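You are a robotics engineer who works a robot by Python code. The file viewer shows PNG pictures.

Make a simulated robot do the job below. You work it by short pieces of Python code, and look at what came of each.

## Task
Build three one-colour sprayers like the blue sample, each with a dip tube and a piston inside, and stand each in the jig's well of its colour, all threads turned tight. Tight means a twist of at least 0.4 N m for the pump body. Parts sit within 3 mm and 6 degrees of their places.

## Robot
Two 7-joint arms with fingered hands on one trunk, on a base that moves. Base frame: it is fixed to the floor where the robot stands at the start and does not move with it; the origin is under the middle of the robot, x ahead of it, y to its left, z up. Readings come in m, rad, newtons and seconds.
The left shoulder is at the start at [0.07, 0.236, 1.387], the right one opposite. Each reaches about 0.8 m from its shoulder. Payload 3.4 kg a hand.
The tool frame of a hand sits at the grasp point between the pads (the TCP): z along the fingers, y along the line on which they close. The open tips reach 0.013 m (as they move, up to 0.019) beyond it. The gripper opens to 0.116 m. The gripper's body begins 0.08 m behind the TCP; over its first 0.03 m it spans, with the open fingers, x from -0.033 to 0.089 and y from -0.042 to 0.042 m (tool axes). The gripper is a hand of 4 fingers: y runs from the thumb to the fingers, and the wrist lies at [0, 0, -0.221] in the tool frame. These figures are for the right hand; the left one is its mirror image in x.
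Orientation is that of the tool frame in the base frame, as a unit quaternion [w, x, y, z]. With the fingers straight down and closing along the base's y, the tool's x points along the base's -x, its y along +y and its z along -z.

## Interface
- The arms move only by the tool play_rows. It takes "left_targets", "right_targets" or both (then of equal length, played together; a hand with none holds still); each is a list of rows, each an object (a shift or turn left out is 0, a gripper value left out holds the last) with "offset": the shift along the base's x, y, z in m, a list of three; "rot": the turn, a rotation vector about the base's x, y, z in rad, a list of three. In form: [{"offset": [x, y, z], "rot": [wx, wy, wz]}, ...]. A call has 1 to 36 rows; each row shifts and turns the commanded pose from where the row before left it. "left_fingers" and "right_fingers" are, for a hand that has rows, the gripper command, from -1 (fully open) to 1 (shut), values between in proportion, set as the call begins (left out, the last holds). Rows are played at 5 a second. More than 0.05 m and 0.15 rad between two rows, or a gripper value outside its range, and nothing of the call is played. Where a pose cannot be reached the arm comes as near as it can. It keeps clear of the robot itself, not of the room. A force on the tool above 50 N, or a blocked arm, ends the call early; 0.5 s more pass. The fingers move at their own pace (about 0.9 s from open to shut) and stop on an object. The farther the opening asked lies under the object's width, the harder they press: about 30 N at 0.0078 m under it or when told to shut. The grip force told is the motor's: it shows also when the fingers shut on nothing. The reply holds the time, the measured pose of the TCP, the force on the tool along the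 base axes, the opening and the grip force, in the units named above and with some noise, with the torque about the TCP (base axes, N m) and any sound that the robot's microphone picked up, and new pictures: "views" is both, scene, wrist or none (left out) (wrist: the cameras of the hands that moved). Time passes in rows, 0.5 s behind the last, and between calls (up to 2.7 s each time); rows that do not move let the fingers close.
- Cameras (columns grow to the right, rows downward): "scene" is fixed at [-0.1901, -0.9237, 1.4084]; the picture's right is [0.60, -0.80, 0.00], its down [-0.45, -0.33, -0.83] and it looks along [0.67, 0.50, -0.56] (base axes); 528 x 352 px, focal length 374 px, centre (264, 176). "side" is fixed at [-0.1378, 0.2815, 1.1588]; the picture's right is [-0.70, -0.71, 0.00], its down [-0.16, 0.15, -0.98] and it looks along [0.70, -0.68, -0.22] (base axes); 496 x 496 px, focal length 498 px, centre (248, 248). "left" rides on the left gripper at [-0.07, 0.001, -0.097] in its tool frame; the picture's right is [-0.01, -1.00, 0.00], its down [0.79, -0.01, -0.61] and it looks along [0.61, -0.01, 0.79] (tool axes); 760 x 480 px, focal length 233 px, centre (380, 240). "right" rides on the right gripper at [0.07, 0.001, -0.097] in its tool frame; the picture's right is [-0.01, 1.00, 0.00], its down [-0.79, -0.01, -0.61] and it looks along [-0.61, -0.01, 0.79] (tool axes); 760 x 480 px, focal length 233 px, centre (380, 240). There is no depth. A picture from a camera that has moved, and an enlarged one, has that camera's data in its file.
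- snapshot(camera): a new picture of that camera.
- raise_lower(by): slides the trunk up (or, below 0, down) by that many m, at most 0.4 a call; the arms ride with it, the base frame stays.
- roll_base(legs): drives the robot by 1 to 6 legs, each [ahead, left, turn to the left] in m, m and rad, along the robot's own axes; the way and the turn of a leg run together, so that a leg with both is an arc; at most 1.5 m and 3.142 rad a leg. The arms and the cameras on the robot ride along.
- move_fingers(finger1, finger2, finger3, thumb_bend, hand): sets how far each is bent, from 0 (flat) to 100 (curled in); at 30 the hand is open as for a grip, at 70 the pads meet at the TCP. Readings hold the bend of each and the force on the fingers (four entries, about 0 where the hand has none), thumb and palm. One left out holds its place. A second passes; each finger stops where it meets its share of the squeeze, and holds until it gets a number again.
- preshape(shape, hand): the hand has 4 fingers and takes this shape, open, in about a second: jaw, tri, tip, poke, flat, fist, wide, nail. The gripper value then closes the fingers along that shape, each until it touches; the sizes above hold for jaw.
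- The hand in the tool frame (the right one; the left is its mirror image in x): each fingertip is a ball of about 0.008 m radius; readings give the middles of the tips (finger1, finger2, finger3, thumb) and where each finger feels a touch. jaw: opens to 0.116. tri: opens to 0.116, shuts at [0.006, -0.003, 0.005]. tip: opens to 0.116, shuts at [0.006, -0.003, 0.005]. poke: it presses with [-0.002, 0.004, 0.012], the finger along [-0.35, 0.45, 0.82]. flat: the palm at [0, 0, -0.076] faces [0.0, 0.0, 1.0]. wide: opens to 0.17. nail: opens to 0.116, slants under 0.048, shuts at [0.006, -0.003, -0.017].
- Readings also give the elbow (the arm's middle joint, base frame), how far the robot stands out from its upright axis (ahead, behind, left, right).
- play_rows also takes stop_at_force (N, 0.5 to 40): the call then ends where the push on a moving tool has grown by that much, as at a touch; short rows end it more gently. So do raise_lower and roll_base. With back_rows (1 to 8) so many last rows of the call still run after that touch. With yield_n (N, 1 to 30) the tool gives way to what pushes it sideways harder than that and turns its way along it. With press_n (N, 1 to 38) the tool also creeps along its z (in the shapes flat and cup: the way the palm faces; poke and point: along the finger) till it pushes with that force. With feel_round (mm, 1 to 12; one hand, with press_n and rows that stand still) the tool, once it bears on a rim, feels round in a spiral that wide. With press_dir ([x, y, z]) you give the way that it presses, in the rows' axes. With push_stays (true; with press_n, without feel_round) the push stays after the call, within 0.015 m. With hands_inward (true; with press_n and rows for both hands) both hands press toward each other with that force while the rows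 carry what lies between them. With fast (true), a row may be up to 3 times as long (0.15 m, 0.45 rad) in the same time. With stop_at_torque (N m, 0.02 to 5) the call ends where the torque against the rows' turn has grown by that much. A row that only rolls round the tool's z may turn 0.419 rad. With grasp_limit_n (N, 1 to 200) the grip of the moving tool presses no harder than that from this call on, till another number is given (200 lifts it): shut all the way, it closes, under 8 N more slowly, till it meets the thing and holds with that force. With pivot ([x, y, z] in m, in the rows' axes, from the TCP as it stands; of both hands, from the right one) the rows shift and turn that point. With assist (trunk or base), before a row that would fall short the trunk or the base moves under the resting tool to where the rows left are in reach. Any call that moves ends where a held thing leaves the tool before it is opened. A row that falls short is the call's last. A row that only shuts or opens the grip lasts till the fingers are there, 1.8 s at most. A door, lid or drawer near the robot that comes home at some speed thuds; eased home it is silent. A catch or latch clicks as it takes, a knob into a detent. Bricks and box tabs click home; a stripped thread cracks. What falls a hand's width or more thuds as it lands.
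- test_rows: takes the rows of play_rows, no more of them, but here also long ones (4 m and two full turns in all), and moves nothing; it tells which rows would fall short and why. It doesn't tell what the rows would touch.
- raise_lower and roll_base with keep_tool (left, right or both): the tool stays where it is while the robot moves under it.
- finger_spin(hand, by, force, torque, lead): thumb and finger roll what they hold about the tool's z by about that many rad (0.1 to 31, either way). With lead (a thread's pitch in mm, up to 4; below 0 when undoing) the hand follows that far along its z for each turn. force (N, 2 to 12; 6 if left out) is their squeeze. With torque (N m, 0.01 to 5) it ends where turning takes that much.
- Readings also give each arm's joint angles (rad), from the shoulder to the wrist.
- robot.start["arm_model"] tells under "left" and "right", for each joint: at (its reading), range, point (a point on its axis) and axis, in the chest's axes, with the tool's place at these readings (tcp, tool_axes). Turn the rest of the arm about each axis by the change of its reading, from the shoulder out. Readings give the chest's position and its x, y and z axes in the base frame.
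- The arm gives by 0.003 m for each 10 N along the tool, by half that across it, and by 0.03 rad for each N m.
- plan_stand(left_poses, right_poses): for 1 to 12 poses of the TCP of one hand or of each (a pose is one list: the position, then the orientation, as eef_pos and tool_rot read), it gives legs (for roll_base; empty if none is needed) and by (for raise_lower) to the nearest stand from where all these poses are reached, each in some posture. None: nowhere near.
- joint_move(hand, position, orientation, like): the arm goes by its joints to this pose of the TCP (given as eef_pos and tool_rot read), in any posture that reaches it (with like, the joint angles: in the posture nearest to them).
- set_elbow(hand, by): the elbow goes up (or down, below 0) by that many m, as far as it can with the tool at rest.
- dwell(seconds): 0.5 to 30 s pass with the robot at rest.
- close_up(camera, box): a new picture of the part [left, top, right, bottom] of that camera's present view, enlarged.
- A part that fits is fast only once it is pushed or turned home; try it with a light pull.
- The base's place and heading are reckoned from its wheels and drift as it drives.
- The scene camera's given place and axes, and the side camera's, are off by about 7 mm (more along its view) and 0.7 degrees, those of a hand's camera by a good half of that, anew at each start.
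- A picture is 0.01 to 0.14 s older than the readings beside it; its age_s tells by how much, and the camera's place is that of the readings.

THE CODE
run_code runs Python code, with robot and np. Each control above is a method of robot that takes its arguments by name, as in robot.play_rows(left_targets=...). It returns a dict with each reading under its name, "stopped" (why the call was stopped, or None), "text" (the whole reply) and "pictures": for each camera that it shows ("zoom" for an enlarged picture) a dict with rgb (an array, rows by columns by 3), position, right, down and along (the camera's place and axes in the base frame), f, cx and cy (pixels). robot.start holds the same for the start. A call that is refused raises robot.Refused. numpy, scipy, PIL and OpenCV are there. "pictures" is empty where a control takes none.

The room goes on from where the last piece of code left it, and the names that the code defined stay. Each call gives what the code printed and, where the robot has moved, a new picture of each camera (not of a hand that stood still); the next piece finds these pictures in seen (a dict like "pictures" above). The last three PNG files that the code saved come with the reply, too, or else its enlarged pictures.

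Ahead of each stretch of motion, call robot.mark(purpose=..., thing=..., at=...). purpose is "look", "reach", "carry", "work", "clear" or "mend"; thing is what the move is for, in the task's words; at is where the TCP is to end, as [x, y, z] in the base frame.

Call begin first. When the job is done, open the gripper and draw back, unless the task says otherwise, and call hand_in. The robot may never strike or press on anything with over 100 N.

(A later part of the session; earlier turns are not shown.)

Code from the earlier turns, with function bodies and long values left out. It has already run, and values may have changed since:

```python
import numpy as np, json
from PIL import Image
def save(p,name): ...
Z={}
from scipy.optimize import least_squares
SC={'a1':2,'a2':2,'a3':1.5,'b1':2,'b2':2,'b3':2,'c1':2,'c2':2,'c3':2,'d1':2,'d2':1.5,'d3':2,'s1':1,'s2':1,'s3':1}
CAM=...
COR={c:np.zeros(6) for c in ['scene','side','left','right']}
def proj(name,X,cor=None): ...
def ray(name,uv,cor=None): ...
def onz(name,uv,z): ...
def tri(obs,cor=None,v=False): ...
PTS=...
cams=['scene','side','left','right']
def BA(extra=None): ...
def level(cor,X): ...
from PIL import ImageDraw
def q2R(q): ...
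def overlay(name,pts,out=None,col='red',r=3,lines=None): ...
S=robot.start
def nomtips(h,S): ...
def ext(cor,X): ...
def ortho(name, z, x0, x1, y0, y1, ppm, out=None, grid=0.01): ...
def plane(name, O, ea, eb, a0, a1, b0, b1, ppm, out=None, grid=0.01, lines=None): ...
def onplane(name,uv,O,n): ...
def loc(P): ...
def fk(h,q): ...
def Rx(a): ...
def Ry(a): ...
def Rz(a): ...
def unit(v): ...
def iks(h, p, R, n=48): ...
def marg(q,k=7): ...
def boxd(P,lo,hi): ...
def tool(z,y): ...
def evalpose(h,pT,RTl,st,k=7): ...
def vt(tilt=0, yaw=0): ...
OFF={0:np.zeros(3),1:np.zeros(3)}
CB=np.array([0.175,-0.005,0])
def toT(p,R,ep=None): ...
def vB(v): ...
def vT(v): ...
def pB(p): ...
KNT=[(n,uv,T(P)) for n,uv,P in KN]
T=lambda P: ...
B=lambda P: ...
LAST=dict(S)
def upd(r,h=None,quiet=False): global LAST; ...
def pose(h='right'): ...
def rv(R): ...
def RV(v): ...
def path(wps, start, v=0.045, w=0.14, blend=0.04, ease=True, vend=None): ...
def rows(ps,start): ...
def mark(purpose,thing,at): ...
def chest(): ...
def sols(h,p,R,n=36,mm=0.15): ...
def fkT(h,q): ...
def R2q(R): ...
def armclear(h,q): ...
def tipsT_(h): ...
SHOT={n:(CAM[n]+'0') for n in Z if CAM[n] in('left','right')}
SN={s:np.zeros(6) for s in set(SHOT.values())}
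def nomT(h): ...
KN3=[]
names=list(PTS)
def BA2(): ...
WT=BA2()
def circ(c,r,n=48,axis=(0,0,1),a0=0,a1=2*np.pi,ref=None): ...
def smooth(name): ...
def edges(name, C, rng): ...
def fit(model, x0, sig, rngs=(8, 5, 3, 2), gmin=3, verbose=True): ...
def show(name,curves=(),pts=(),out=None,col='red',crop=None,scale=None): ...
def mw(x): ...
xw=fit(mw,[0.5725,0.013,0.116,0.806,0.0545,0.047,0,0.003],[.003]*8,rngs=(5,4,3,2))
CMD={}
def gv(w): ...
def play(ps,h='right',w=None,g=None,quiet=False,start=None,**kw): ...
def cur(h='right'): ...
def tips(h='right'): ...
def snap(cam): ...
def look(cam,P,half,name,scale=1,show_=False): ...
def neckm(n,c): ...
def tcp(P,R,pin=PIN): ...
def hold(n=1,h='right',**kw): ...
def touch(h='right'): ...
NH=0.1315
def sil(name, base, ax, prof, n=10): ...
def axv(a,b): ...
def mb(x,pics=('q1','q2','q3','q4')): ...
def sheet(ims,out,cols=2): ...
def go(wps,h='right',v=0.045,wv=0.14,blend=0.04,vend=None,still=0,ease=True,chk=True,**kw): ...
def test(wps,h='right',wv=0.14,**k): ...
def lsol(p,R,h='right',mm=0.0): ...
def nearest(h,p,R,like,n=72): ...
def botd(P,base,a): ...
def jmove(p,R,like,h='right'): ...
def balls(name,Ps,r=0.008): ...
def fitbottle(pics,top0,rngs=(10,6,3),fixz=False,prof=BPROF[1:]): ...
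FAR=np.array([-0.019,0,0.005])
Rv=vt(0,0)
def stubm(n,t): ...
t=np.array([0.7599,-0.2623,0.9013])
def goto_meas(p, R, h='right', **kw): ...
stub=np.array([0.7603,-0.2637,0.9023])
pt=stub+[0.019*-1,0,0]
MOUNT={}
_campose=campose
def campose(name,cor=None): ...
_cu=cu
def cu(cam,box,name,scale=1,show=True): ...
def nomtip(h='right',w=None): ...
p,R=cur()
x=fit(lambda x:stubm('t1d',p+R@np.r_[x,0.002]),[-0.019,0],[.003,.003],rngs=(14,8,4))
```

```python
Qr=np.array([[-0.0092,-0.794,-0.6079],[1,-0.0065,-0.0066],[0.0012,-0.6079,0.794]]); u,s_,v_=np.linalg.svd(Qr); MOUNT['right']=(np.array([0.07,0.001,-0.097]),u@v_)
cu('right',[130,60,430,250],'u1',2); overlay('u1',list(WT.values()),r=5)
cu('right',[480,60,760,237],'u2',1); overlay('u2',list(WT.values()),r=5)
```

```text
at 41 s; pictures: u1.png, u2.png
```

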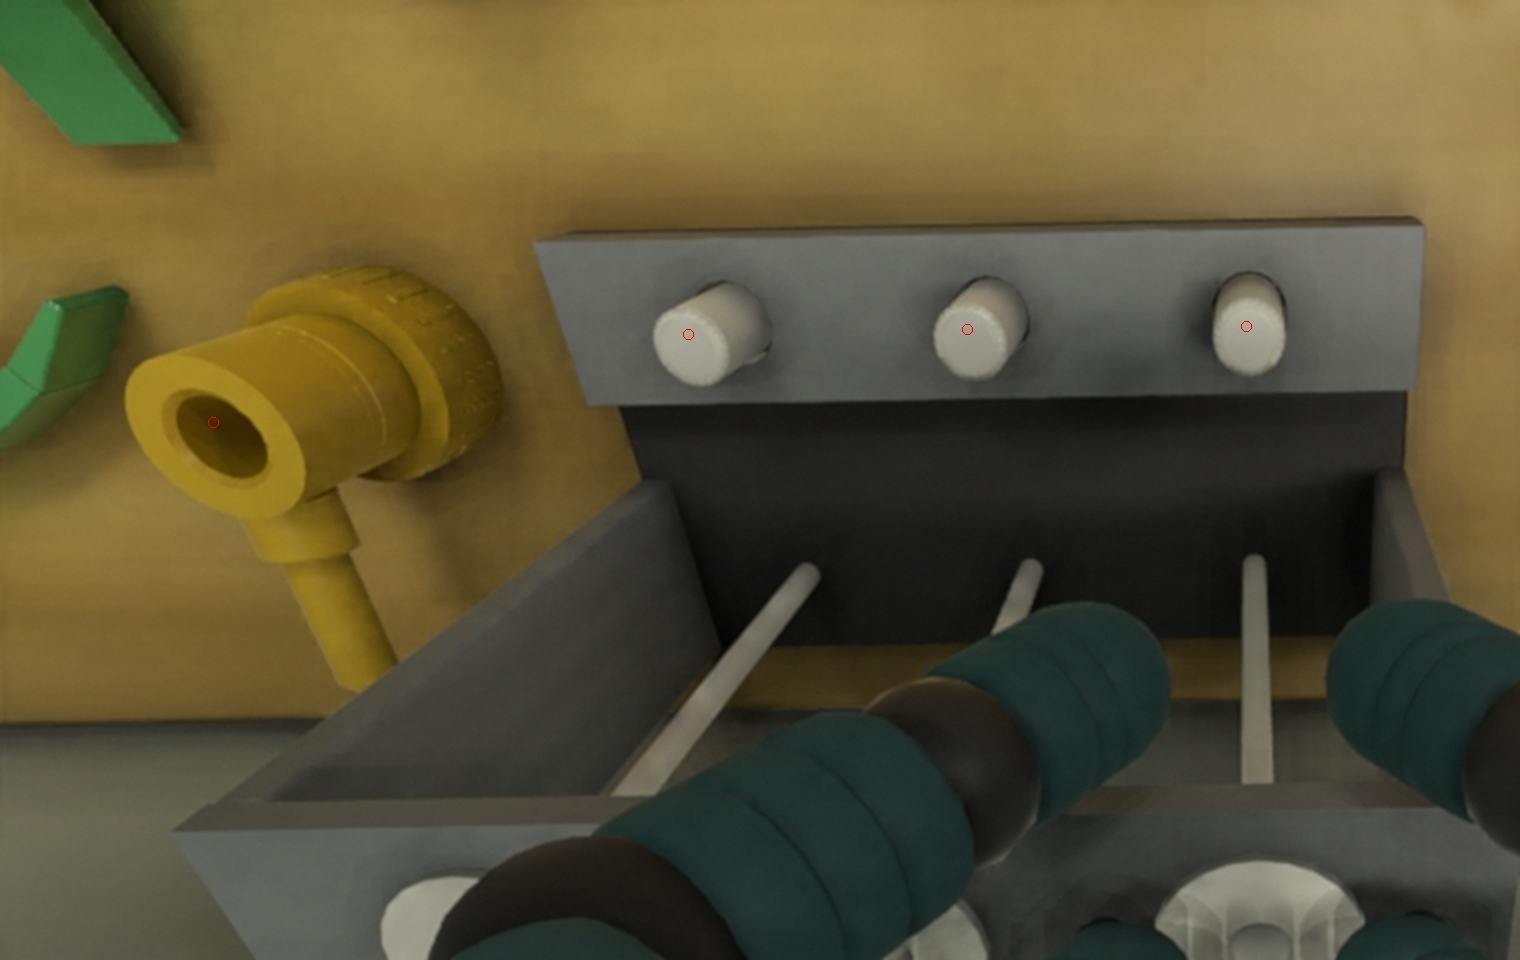

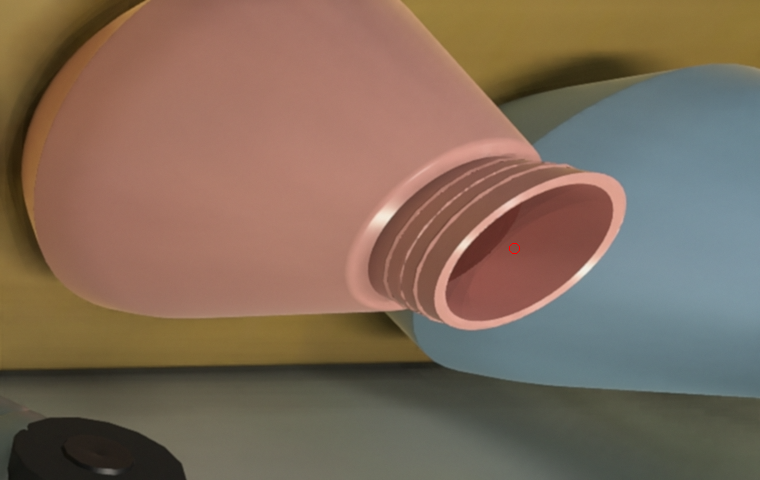

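```python
for n,d_ in {'u1':dict(pi3=(692,345),pi2=(971,340),pi1=(1249,336),ypump=(215,435)),'u2':dict(pbot=(529,250)),'t1d':dict(t1=(791,722))}.items():
    SHOT[n]='right3'
    for k,uv in d_.items(): PTS[k][n]=uv
SN['right3']=np.zeros(6); shots=sorted(SN)
def campose(name,cor=None):
    p=Z[name]
    if 'tool' in p:
        P,R=p['tool']; cam=CAM[name]; c=COR[cam]+p.get('adj',0); t,Q=MOUNT[cam]
        if name in SHOT: c=c+SN[SHOT[name]]
        return P+R@(t+Q@c[:3]), R@Q@RV(c[3:])
    return _campose(name,cor)
# tool-frame sightings: (camera, picture, uv, point, sigma)
KT=[('right','t1d',(769,201.5),[0.019,0,0.005],0.0003),('right','t1d',(794,694),[-0.019,0,0.005],0.0003),
    ('right','g1',(511,209),[.019,-.066,.005],.001),('right','g2',(599,179),[.019,.066,.005],.001),('right','g1',(658.5,549.5),[-.019,-.066,.005],.001),('right','g2',(468.5,525.5),[-.019,.066,.005],.001)]
Ql=np.array([[-0.0091,0.794,0.608],[-1,-0.0065,-0.0065],[-0.001,-0.608,0.794]]); u,s_,v_=np.linalg.svd(Ql); MOUNT['left']=(np.array([-0.07,0.001,-0.097]),u@v_)
KT+=[('left','g3',(253.5,337),[-.019,.066,.005],.0007),('left','g3',(1312.5,349),[-.019,-.066,.005],.0007),('left','g3',(345.5,568.6),[.019,.066,.005],.0007),('left','g3',(1221.5,578.6),[.019,-.066,.005],.0007)]
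def toolray(cam,n,uv):
    t,Q=MOUNT[cam]; c=COR[cam]; p=Z[n]; d=Q@RV(c[3:])@np.array([(uv[0]/SC[n]-p['cx'])/p['f'],(uv[1]/SC[n]-p['cy'])/p['f'],1]); return t+Q@c[:3],unit(d)
def BA3():
    pics=sorted({n for k in names for n in PTS[k]}|{a[0] for a in KNT}|{a[0] for a in KN3})
    off0=OFF[1].copy(); base={n:Z[n]['tool'] for n in pics if 'tool' in Z[n]}
    def setx(x):
        for i,c in enumerate(cams): COR[c]=x[6*i:6*i+6].copy()
        for i,s in enumerate(shots): SN[s]=x[24+6*i:30+6*i].copy()
        OFF[1]=x[-3:].copy()
        for n,a in base.items(): Z[n]['tool']=reoff(a,off0)
    def res(x,ret=False):
        setx(x); CP={n:campose(n) for n in pics}
        def ry(n,uv):
            o,R=CP[n]; p=Z[n]; d=R@np.array([(uv[0]/SC[n]-p['cx'])/p['f'],(uv[1]/SC[n]-p['cy'])/p['f'],1]); return o,d/np.linalg.norm(d)
        r=[];X={}
        for k in names:
            rs=[ry(n,uv) for n,uv in PTS[k].items()]; Ms=[np.eye(3)-np.outer(d,d) for o,d in rs]
            P=np.linalg.solve(sum(Ms),sum(M@o for M,(o,d) in zip(Ms,rs))); X[k]=P
            for M,(o,d) in zip(Ms,rs): r+=list(M@(P-o)/0.0003)
        if ret: return X
        r+=level(None,X)
        def kn(od,P,s): o,d=od; return list(((P-o)-d*np.dot(P-o,d))/s)
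        for n,uv,P in KNT: r+=kn(ry(n,uv),P,0.002)
        for cam,n,uv,P,s in KT: r+=kn(toolray(cam,n,uv),np.array(P),s)
        for n,uv,P in KN3: r+=kn(ry(n,uv),Rz(x[-1])@(P-CB)+CB+[x[-3],x[-2],0],0.002)
        for c in cams:
            s=1 if c in('scene','side') else 0.55
            r+=list(COR[c][:3]/(np.array([.005,.005,.009])*s))+list(COR[c][3:]/(0.009*s))
        for s in shots: r+=list(SN[s][:3]/(0.0012 if s[-1] in '012' else 0.0005))+list(SN[s][3:]/0.002)
        r+=list(x[-3:]/[0.005,0.005,0.01])
        return np.array(r)
    x0=np.r_[np.concatenate([COR[c] for c in cams]),np.concatenate([SN[s] for s in shots]),OFF[1]]
    s=least_squares(res,x0,loss='soft_l1',x_scale=0.001); X=res(s.x,True)
    for h in CMD:
        if CMD[h]: CMD[h]=reoff(CMD[h],off0)
    return X
def reoff(a,o0):
    p,R=a; pb=Rz(o0[2]).T@(p-CB-[o0[0],o0[1],0]); o=OFF[1]; return Rz(o[2])@pb+CB+[o[0],o[1],0], Rz(o[2]-o0[2])@R
WT0=dict(WT); WT=BA3()
for c in cams: print(c,COR[c])
for s in shots: print(s,SN[s])
print(OFF[1],cur()[0])
for k in ['gnoz','ppump','ypump','jigFR','jigFL','t1','pi1','gpump','ybot','pbot','ynoz','psFR']: print(k,WT[k],np.round(1000*(WT[k]-WT0[k]),1))
for cam,n,uv,P,s in KT: o,d=toolray(cam,n,uv); print(np.round(1000*((P-o)-d*np.dot(P-o,d)),1),end='')
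p,R=cur(); SHOT.pop('t1d'); x=fit(lambda x:stubm('t1d',p+R@x),[-0.019,0,0.002],[.003,.003,.003],rngs=(14,8,4,2)); SHOT['t1d']='right3'
```

```text
scene [ 0.0004 -0.0043 -0.0011  0.     -0.0091  0.0033]
side [-0.0002 -0.0008 -0.0043 -0.0059  0.0051 -0.0008]
left [ 0.0032  0.0008  0.0013  0.0028 -0.0076 -0.0018]
right [0.0001 0.0007 0.0034 0.0097 0.0046 0.0136]
left0 [-0.0011  0.0013 -0.0014 -0.0008 -0.0006  0.001 ]
left1 [ 0.001   0.0005  0.0003  0.0014 -0.0003 -0.0016]
left2 [-0.0001  0.0016 -0.0001 -0.0008 -0.0001  0.0005]
right0 [ 0.0031  0.001   0.0002 -0.0007  0.0003  0.001 ]
right2 [-0.0001  0.0017 -0.0011  0.0005  0.0017 -0.0016]
right3 [-0.     -0.0001  0.      0.0008 -0.0006  0.001 ]
[-0.0004  0.003  -0.0045] [ 0.7404 -0.2629  0.9062]
gnoz [ 0.5345 -0.3058  0.7787] [ 0.1 -0.1  1.5]
ppump [ 0.6304 -0.3808  0.8125] [-0.1 -0.   1.5]
ypump [ 0.7195 -0.42    0.813 ] [-0.4 -0.   1.7]
jigFR [ 0.513  -0.1618  0.7676] [ 0.3 -0.3  1.4]
jigFL [0.5136 0.186  0.7678] [ 0.6 -0.8  1.4]
t1 [ 0.7595 -0.2628  0.9027] [-0.4 -0.4  1.6]
pi1 [ 0.7125 -0.2628  0.7942] [-0.2 -0.4  1.7]
gpump [0.7548 0.1018 0.8126] [-0.1 -1.2  1.8]
ybot [0.7214 0.1928 0.8921] [-0.1 -1.3  1.5]
pbot [ 0.7082 -0.1249  0.8919] [-0.5 -0.8  1.6]
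ynoz [0.7    0.0964 0.7792] [-0.1 -1.4  2. ]
psFR [ 0.5325 -0.5849  0.7907] [-0.2  0.4  1.5]
[0.2 0.3 0.1][-0.2 -0.5 -0.2][-0.1  0.6  0.3][ 0.1 -0.6  0.4][0.1 0.5 0.4][ 0.3 -0.4  0.5][ 0.1 -0.2  0.1][-0.3  0.2  0.3][ 0.1 -0.2  0.1][-0.3  0.   0.3]fit [-0.0191  0.0002  0.0018] inliers 0.66
at 41 s; pictures: none, as the robot has not moved
```

```python
xw=fit(mw,xw+[0,0,0,0.0015,0,0,0,0],[.003]*8,rngs=(4,3,2))
WELL={c:np.array([xw[0]+k*xw[6],xw[1]+k*xw[2],0.7677]) for c,k in [('g',1),('y',0),('p',-1)]}; print(WELL); ZT=0.7606
mark('reach','dip tube',cur()[0])
r=hold(3,g=1,grasp_limit_n=4); tips(); touch()
```

```text
fit [0.5707 0.0122 0.1147 0.8126 0.0538 0.0463 0.0002 0.0027] inliers 0.75
{'g': array([0.5709, 0.1269, 0.7677]), 'y': array([0.5707, 0.0122, 0.7677]), 'p': array([ 0.5705, -0.1025,  0.7677])}
right t=42.5 p [ 0.74   -0.2639  0.9051] z [ 0.002  0.    -1.   ] y [0.002 1.    0.   ] F [0.5 0.2 1.8] M [-0.02 -0.02  0.01] w 0.0 gf 4.0 
   q [ 0.92  1.48 -1.27  1.7   1.46 -1.24 -0.91] elbow [ 0.497 -0.413  1.227] chest z 1.2545 stopped None
   >> right joints allow a turn about the tool's z of: [3.84, -2.094]
   err mm [-0.4 -1.  -1.1] rot [ 0.    -0.002 -0.001]
tips [[19.0, 8.5, 3.5], [-18.9, 8.7, 3.4], [-19.3, -11.1, 3.5], [17.7, -4.3, 3.3]] forces [0.0, 4.2, 4.1, 0.0, 0.1, 0.0] bend [70.0, 69.0, 68.0, 70.0]
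{'right_touch': [None, [-0.0194, 0.0044, 0.0064], [-0.0192, -0.0056, 0.0056], None]}
at 43 s; pictures: scene, right, left, side
```

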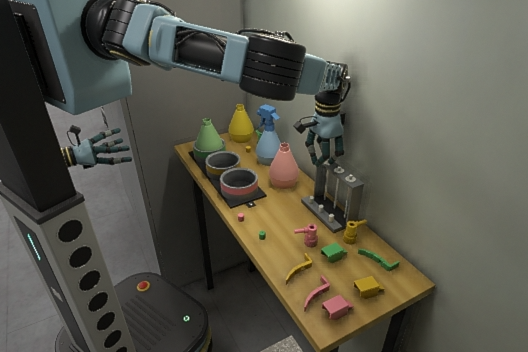

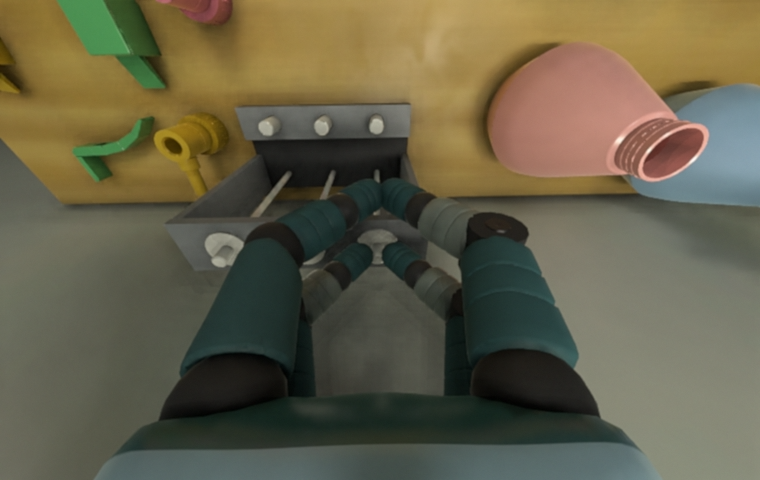

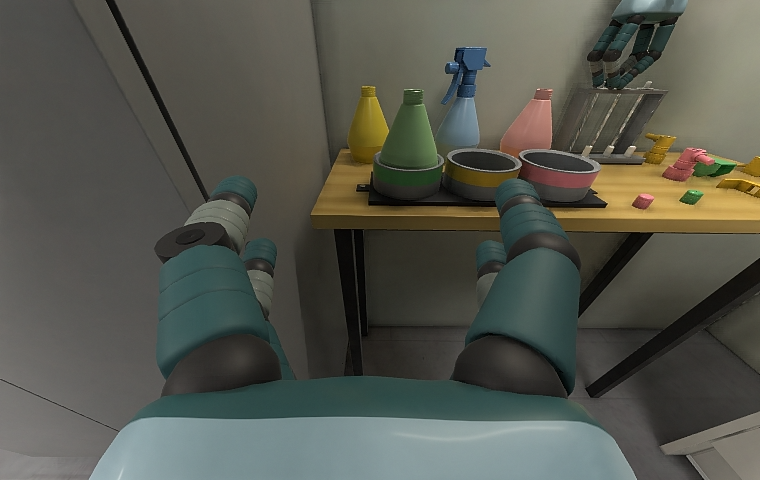

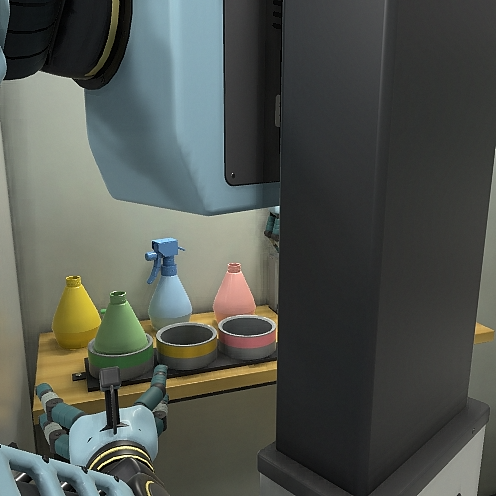

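```python
look('right',cur()[0]+cur()[1]@FAR,0.02,'t2a')
p0,R0=cur()
mark('carry','dip tube',tcp(WELL['g']+[0,0,NH+0.0095],Rv,FAR))
go([(p0+[0,0,0.10],R0)],v=0.025); tips(); touch()
look('right',cur()[0]+cur()[1]@FAR,0.02,'t2b'); look('scene',cur()[0]+[0.019,0,-0.06],0.085,'t2c',1.5)
sheet([show('t2a',out=False),show('t2b',out=False),show('t2c',out=False)],'q')
```

```text
right t=44.4 p [ 0.74   -0.2609  1.0062] z [ 0.002  0.    -1.   ] y [0.002 1.    0.   ] F [ 0.1 -0.3 -0.3] M [0.03 0.   0.02] w 0.0 gf 4.0 
   q [ 1.04  1.55 -1.12  1.8   1.54 -1.5  -0.9 ] elbow [ 0.486 -0.425  1.248] chest z 1.2545 stopped None
   >> right joints allow a turn about the tool's z of: [3.84, -2.094]
   err mm [-0.3  2.   0. ] rot [ 0.    -0.002 -0.001]
tips [[19.0, 8.5, 3.5], [-18.9, 9.8, 3.5], [-18.9, -10.3, 4.4], [17.7, -4.3, 3.3]] forces [0.0, 3.4, 3.5, 0.1, 0.1, 0.1] bend [70.0, 69.0, 69.0, 70.0]
{'right_touch': [None, [-0.0199, 0.0037, 0.0039], [-0.0205, -0.0043, 0.0045], None]}
at 44 s; pictures: scene, right, side, q.png
```

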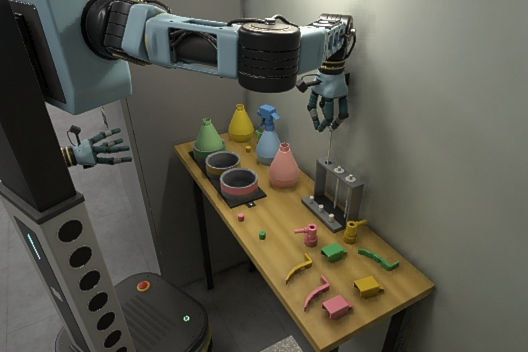

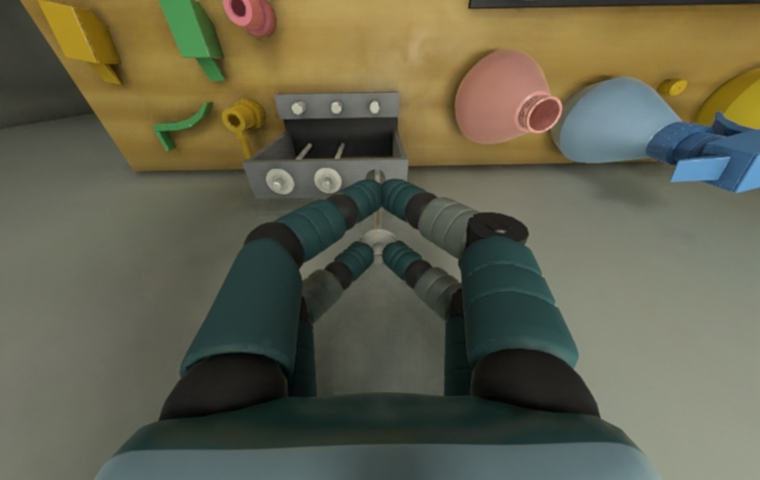

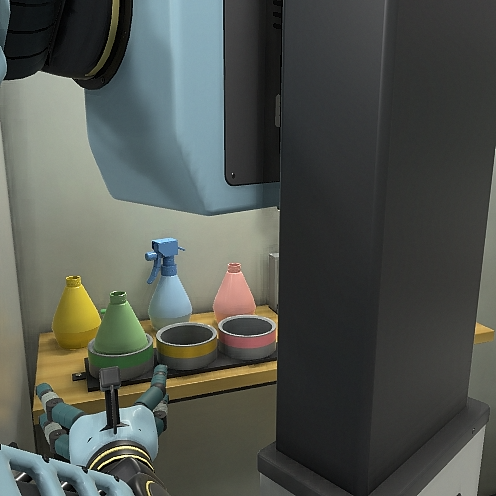

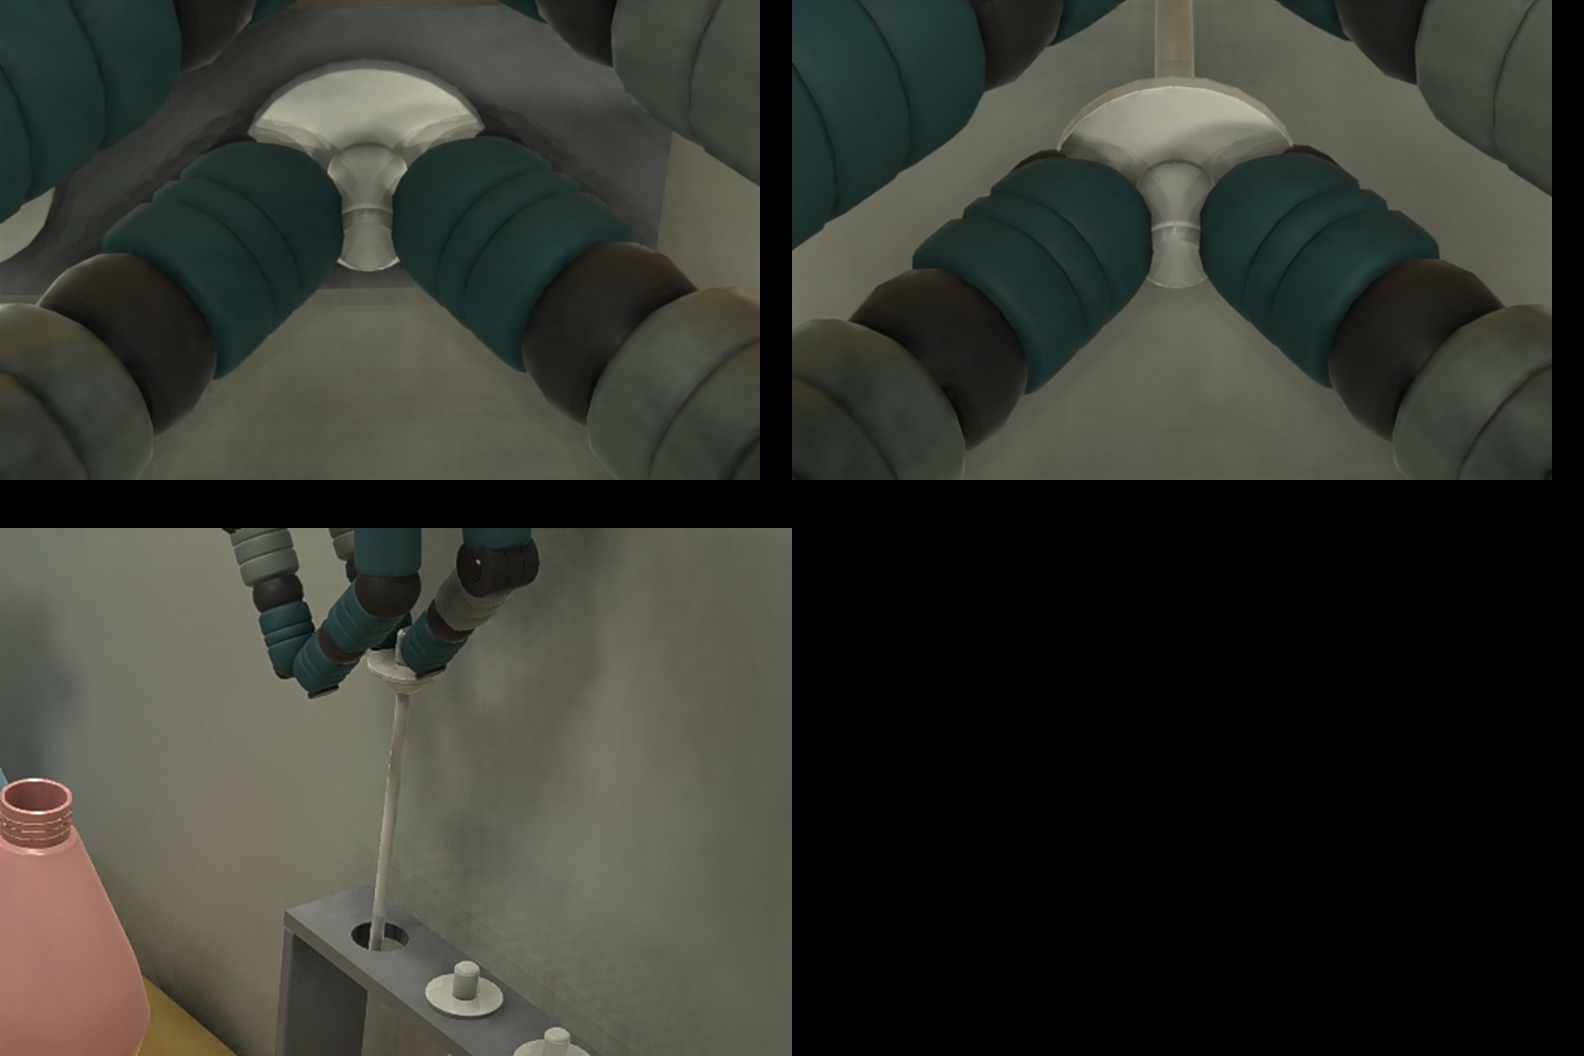

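```python
MOUTH={c:WELL[c]+[0,0,NH+0.0005] for c in WELL}
p0,R0=cur(); pm=tcp(MOUTH['g']+[0,0,0.0095],Rv,FAR)
go([(p0+[0,0,0.05],R0),(np.array([0.62,-0.12,1.058]),Rv),(pm+[0,0,0.145],Rv),(pm+[0,0,0.13],Rv)],v=0.04,blend=[0.015,0.08,0.012,0.01]); tips(); touch()
look('right',cur()[0]+cur()[1]@FAR,0.02,'t2b'); look('scene',MOUTH['g']+[0,0,0.01],0.03,'t2c'); look('side',MOUTH['g']+[0,0,0.01],0.03,'t2d'); look('left',MOUTH['g']+[0,0,0.01],0.03,'t2e')
L=np.array([MOUTH['g']+[0,0,z] for z in np.linspace(0,0.04,20)])
sheet([show('t2b',out=False)]+[show(n,[L,circ(MOUTH['g'],0.0133)],out=False) for n in('t2c','t2d','t2e')],'q')
```

```text
right t=48.6 p [0.5563 0.1277 1.0445] z [ 0.002 -0.002 -1.   ] y [ 0.002  1.    -0.002] F [-0.  -0.2  0.6] M [-0.05 -0.01 -0.02] w 0.0 gf 3.7 
   q [ 1.39  0.44 -1.35  1.91  1.46 -1.76  0.3 ] elbow [ 0.611 -0.167  1.21 ] chest z 1.252 stopped None
   >> right joints allow a turn about the tool's z of: [2.618, -3.316]
   err mm [4.4 0.8 0.3] rot [-0.002 -0.002 -0.002]
tips [[19.0, 8.5, 3.5], [-18.9, 9.8, 3.5], [-18.9, -10.3, 4.4], [17.7, -4.3, 3.3]] forces [0.0, 3.2, 3.2, 0.0, 0.0, 0.0] bend [70.0, 69.0, 69.0, 70.0]
{'right_touch': [None, [-0.02, 0.0047, 0.0028], [-0.0205, -0.0046, 0.0039], None]}
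at 49 s; pictures: scene, right, left, side, q.png
```

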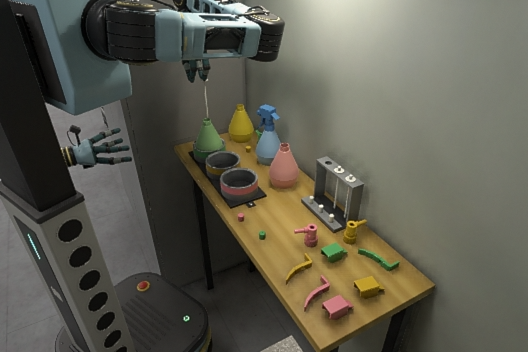

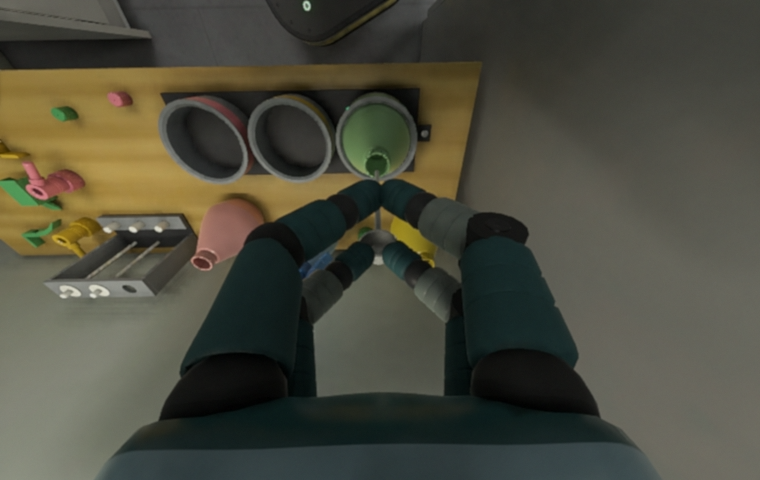

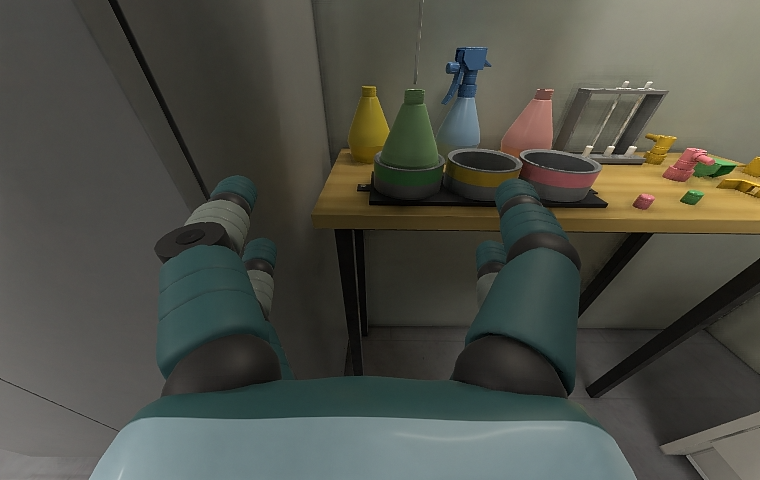

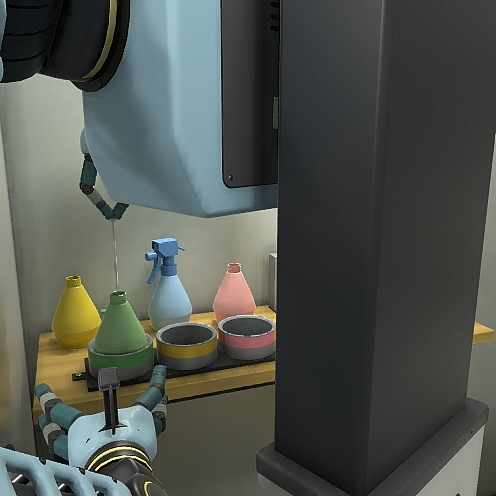

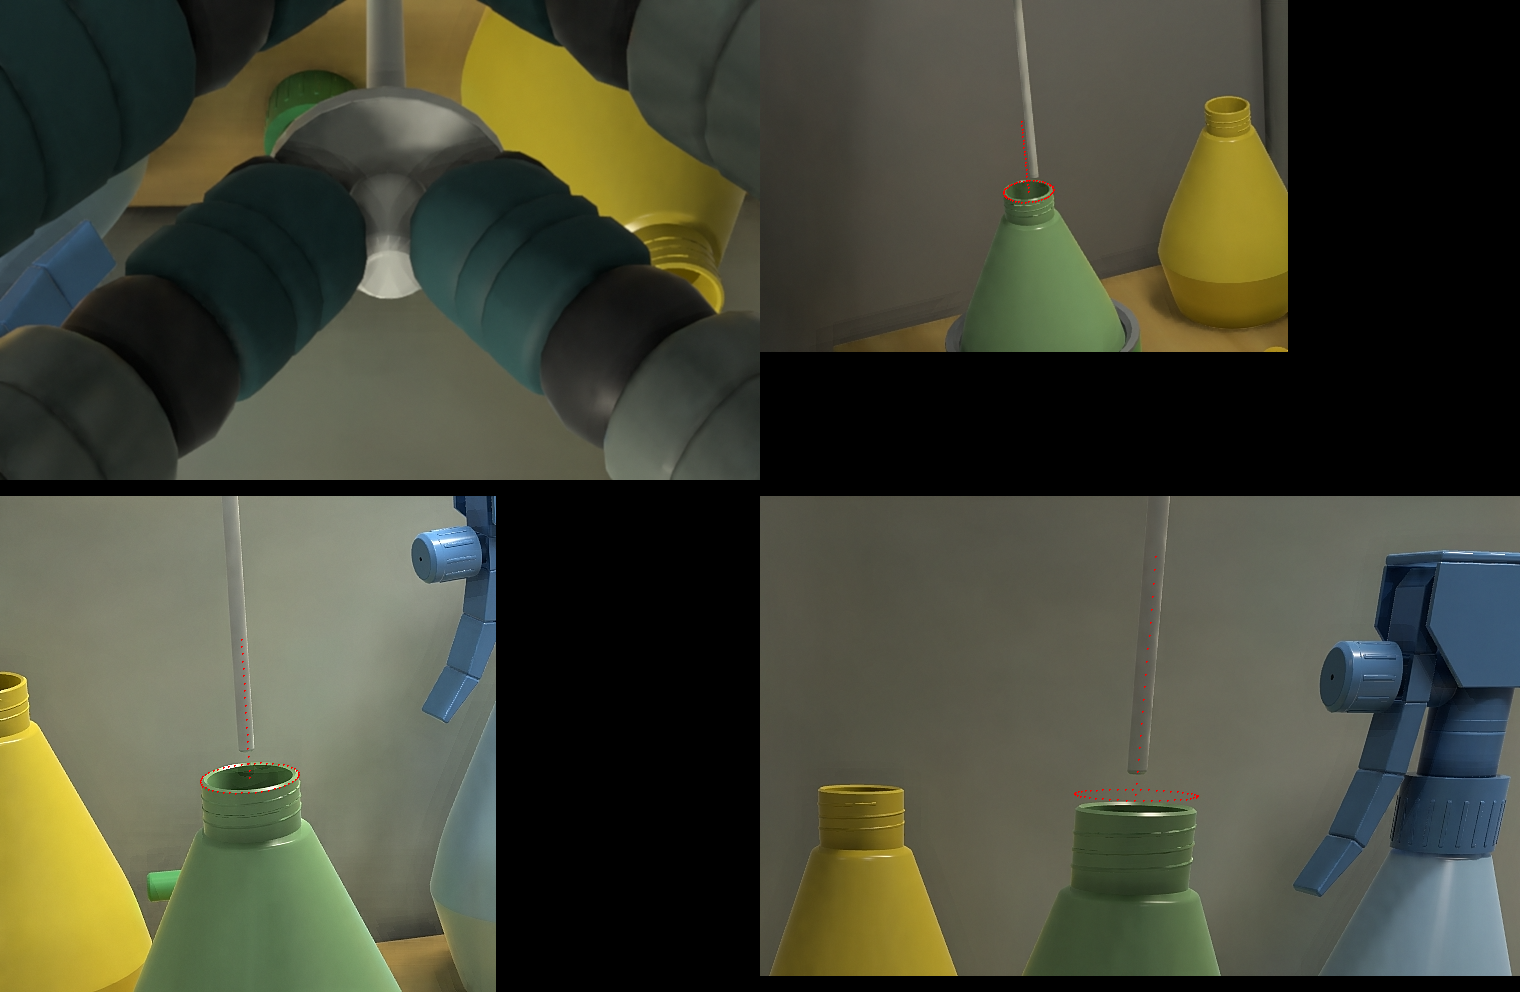

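```python
def sync(h='right',k=0.7):
    if CMD.get(h) is None: return
    p,R=pose(h); pc,Rc_=CMD[h]; CMD[h]=(pc+k*(p-pc),RV(rv(R@Rc_.T)*k*0.5)@Rc_)
sync(k=0.85)
go([(pm+[0,0,0.11],Rv),(pm+[0,0,0.014],Rv)],v=0.025,blend=0.01); tips(); touch()
look('right',MOUTH['g'],0.025,'t2b'); look('scene',MOUTH['g']+[0,0,0.01],0.03,'t2c'); look('side',MOUTH['g']+[0,0,0.01],0.03,'t2d')
sheet([show(n,[L,circ(MOUTH['g'],0.0133)],out=False) for n in('t2b','t2c','t2d')],'q',3)
```

```text
right t=50.8 p [0.5504 0.1257 0.9269] z [ 0.003 -0.004 -1.   ] y [ 0.002  1.    -0.003] F [-0.2 -0.8 -0.3] M [ 0.02 -0.01  0.03] w 0.0 gf 3.9 
   q [ 1.21  0.45 -1.53  1.87  1.23 -1.55  0.26] elbow [ 0.6   -0.178  1.165] chest z 1.2538 stopped None
   >> right joints allow a turn about the tool's z of: [2.967, -3.316]
   err mm [-1.5 -1.1 -1.3] rot [-0.004 -0.003 -0.002]
tips [[19.0, 8.5, 3.5], [-18.9, 9.8, 3.5], [-18.9, -10.3, 4.4], [17.7, -4.3, 3.3]] forces [0.1, 3.2, 3.2, 0.1, 0.0, 0.0] bend [70.0, 69.0, 69.0, 70.0]
{'right_touch': [None, [-0.0207, 0.0043, 0.0041], [-0.02, -0.0039, 0.0037], None]}
at 51 s; pictures: scene, right, side
```

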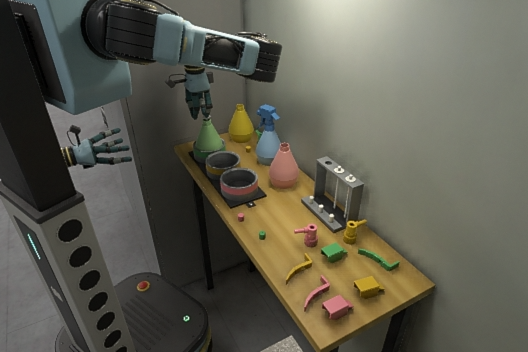

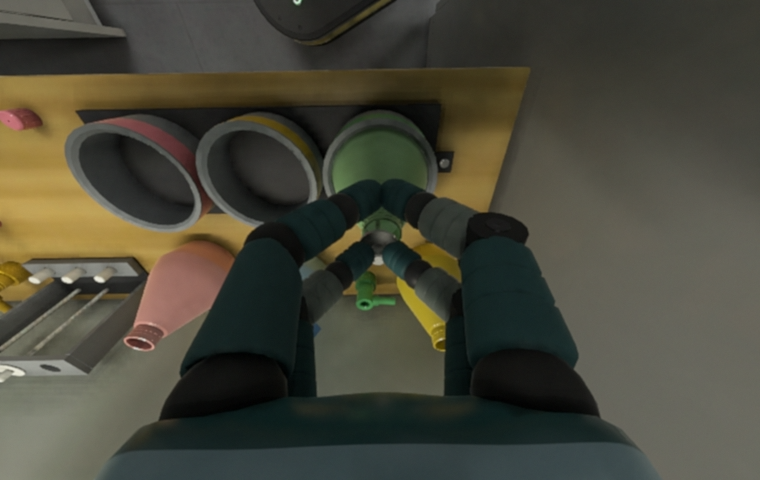

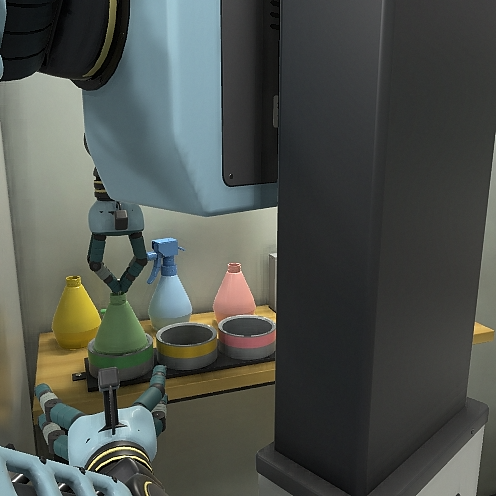

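```python
def sheet(ims,out='q',cols=2):
    rowsl=[ims[i:i+cols] for i in range(0,len(ims),cols)]; Wd=max(sum(i.width for i in r) for r in rowsl); H=sum(max(i.height for i in r) for r in rowsl)
    Sx=Image.new('RGB',(Wd,H)); y=0
    for r in rowsl:
        x=0
        for i in r: Sx.paste(i,(x,y)); x+=i.width
        y+=max(i.height for i in r)
    if Wd>1600: Sx=Sx.resize((1600,int(H*1600/Wd)),Image.LANCZOS)
    Sx.save(out+'.png')
def crop(name,P,half,size=400,curves=(),col='red'):
    # square crop round a 3D point, enlarged
    o,R=campose(name); u,v=proj(name,P)/SC[name]; dep=(np.array(P)-o)@R[:,2]; hh=Z[name]['f']*half/dep*np.linalg.norm(np.array(P)-o)/dep; k=size/(2*hh)
    im=Image.fromarray(Z[name]['rgb']).transform((size,size),Image.EXTENT,(u-hh,v-hh,u+hh,v+hh),Image.BICUBIC); d=ImageDraw.Draw(im)
    for C in curves:
        for a,b in (proj(name,C)/SC[name]-[u-hh,v-hh])*k: d.rectangle([a-.6,b-.6,a+.6,b+.6],fill=col)
    return im
sheet([crop(n,MOUTH['g']+[0,0,0.008],0.025,450,[L,circ(MOUTH['g'],0.0133)]) for n in('t2b','t2c','t2d')],'q',3)
```

```text
at 51 s; pictures: q.png
```

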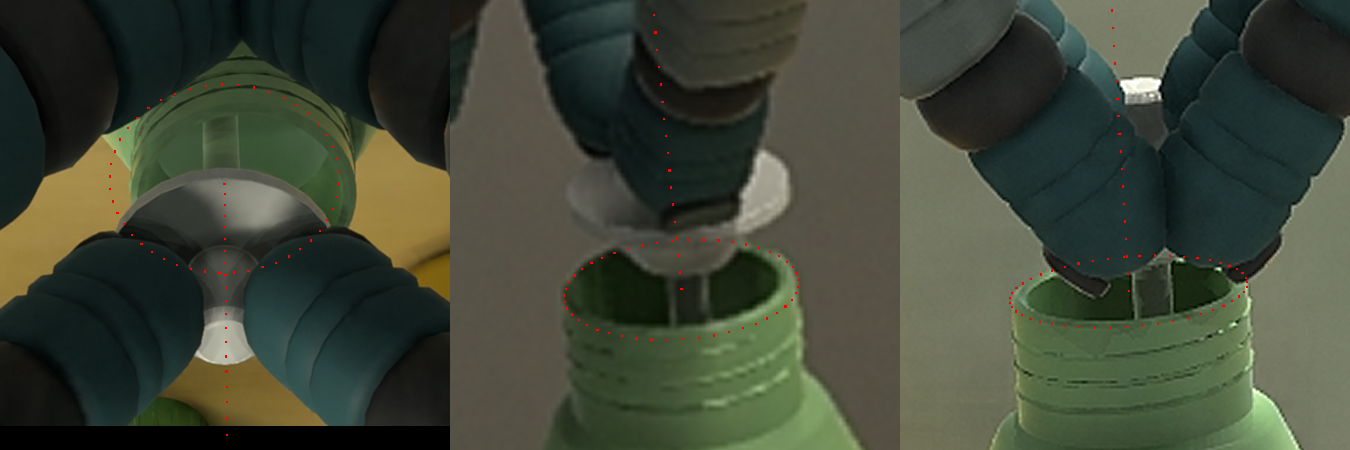

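```python
p0,R0=cur()
go([(p0+[0,0.0023,-0.004],R0),(p0+[0,0.0023,-0.018],R0)],v=0.004,ease=False,blend=0.002,stop_at_force=4); tips(); touch()
look('right',MOUTH['g'],0.025,'t2b'); look('scene',MOUTH['g']+[0,0,0.01],0.03,'t2c'); look('side',MOUTH['g']+[0,0,0.01],0.03,'t2d')
sheet([crop(n,MOUTH['g']+[0,0,0.004],0.025,450) for n in('t2b','t2c','t2d')],'q',3)
```

```text
right t=52.4 p [0.5508 0.128  0.9152] z [ 0.002 -0.002 -1.   ] y [ 0.002  1.    -0.002] F [-0.7 -0.2  0.2] M [ 0.   -0.01  0.  ] w 0.0 gf 4.1 
   q [ 1.2   0.44 -1.55  1.84  1.2  -1.53  0.26] elbow [ 0.599 -0.173  1.16 ] chest z 1.2537 stopped stopped in row 5 (right hand): the force on the tool changed by as much as was asked; the commanded pose now lies on the row's line, as far along as the tool got
   >> right joints allow a turn about the tool's z of: [3.142, -3.316] | stopped in row 5 (right hand): the force on the tool changed by as much as was asked; the commanded pose now lies on the row's line, as far along as the tool got
tips [[19.0, 8.5, 3.5], [-19.1, 9.2, 4.4], [-18.9, -10.3, 4.4], [17.7, -4.3, 3.3]] forces [0.0, 3.4, 3.3, 0.1, 0.0, 0.1] bend [70.0, 69.0, 69.0, 70.0]
{'right_touch': [None, [-0.0186, 0.0035, 0.0049], [-0.0197, -0.0042, 0.006], None]}
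at 52 s; pictures: scene, right, side, q.png
```

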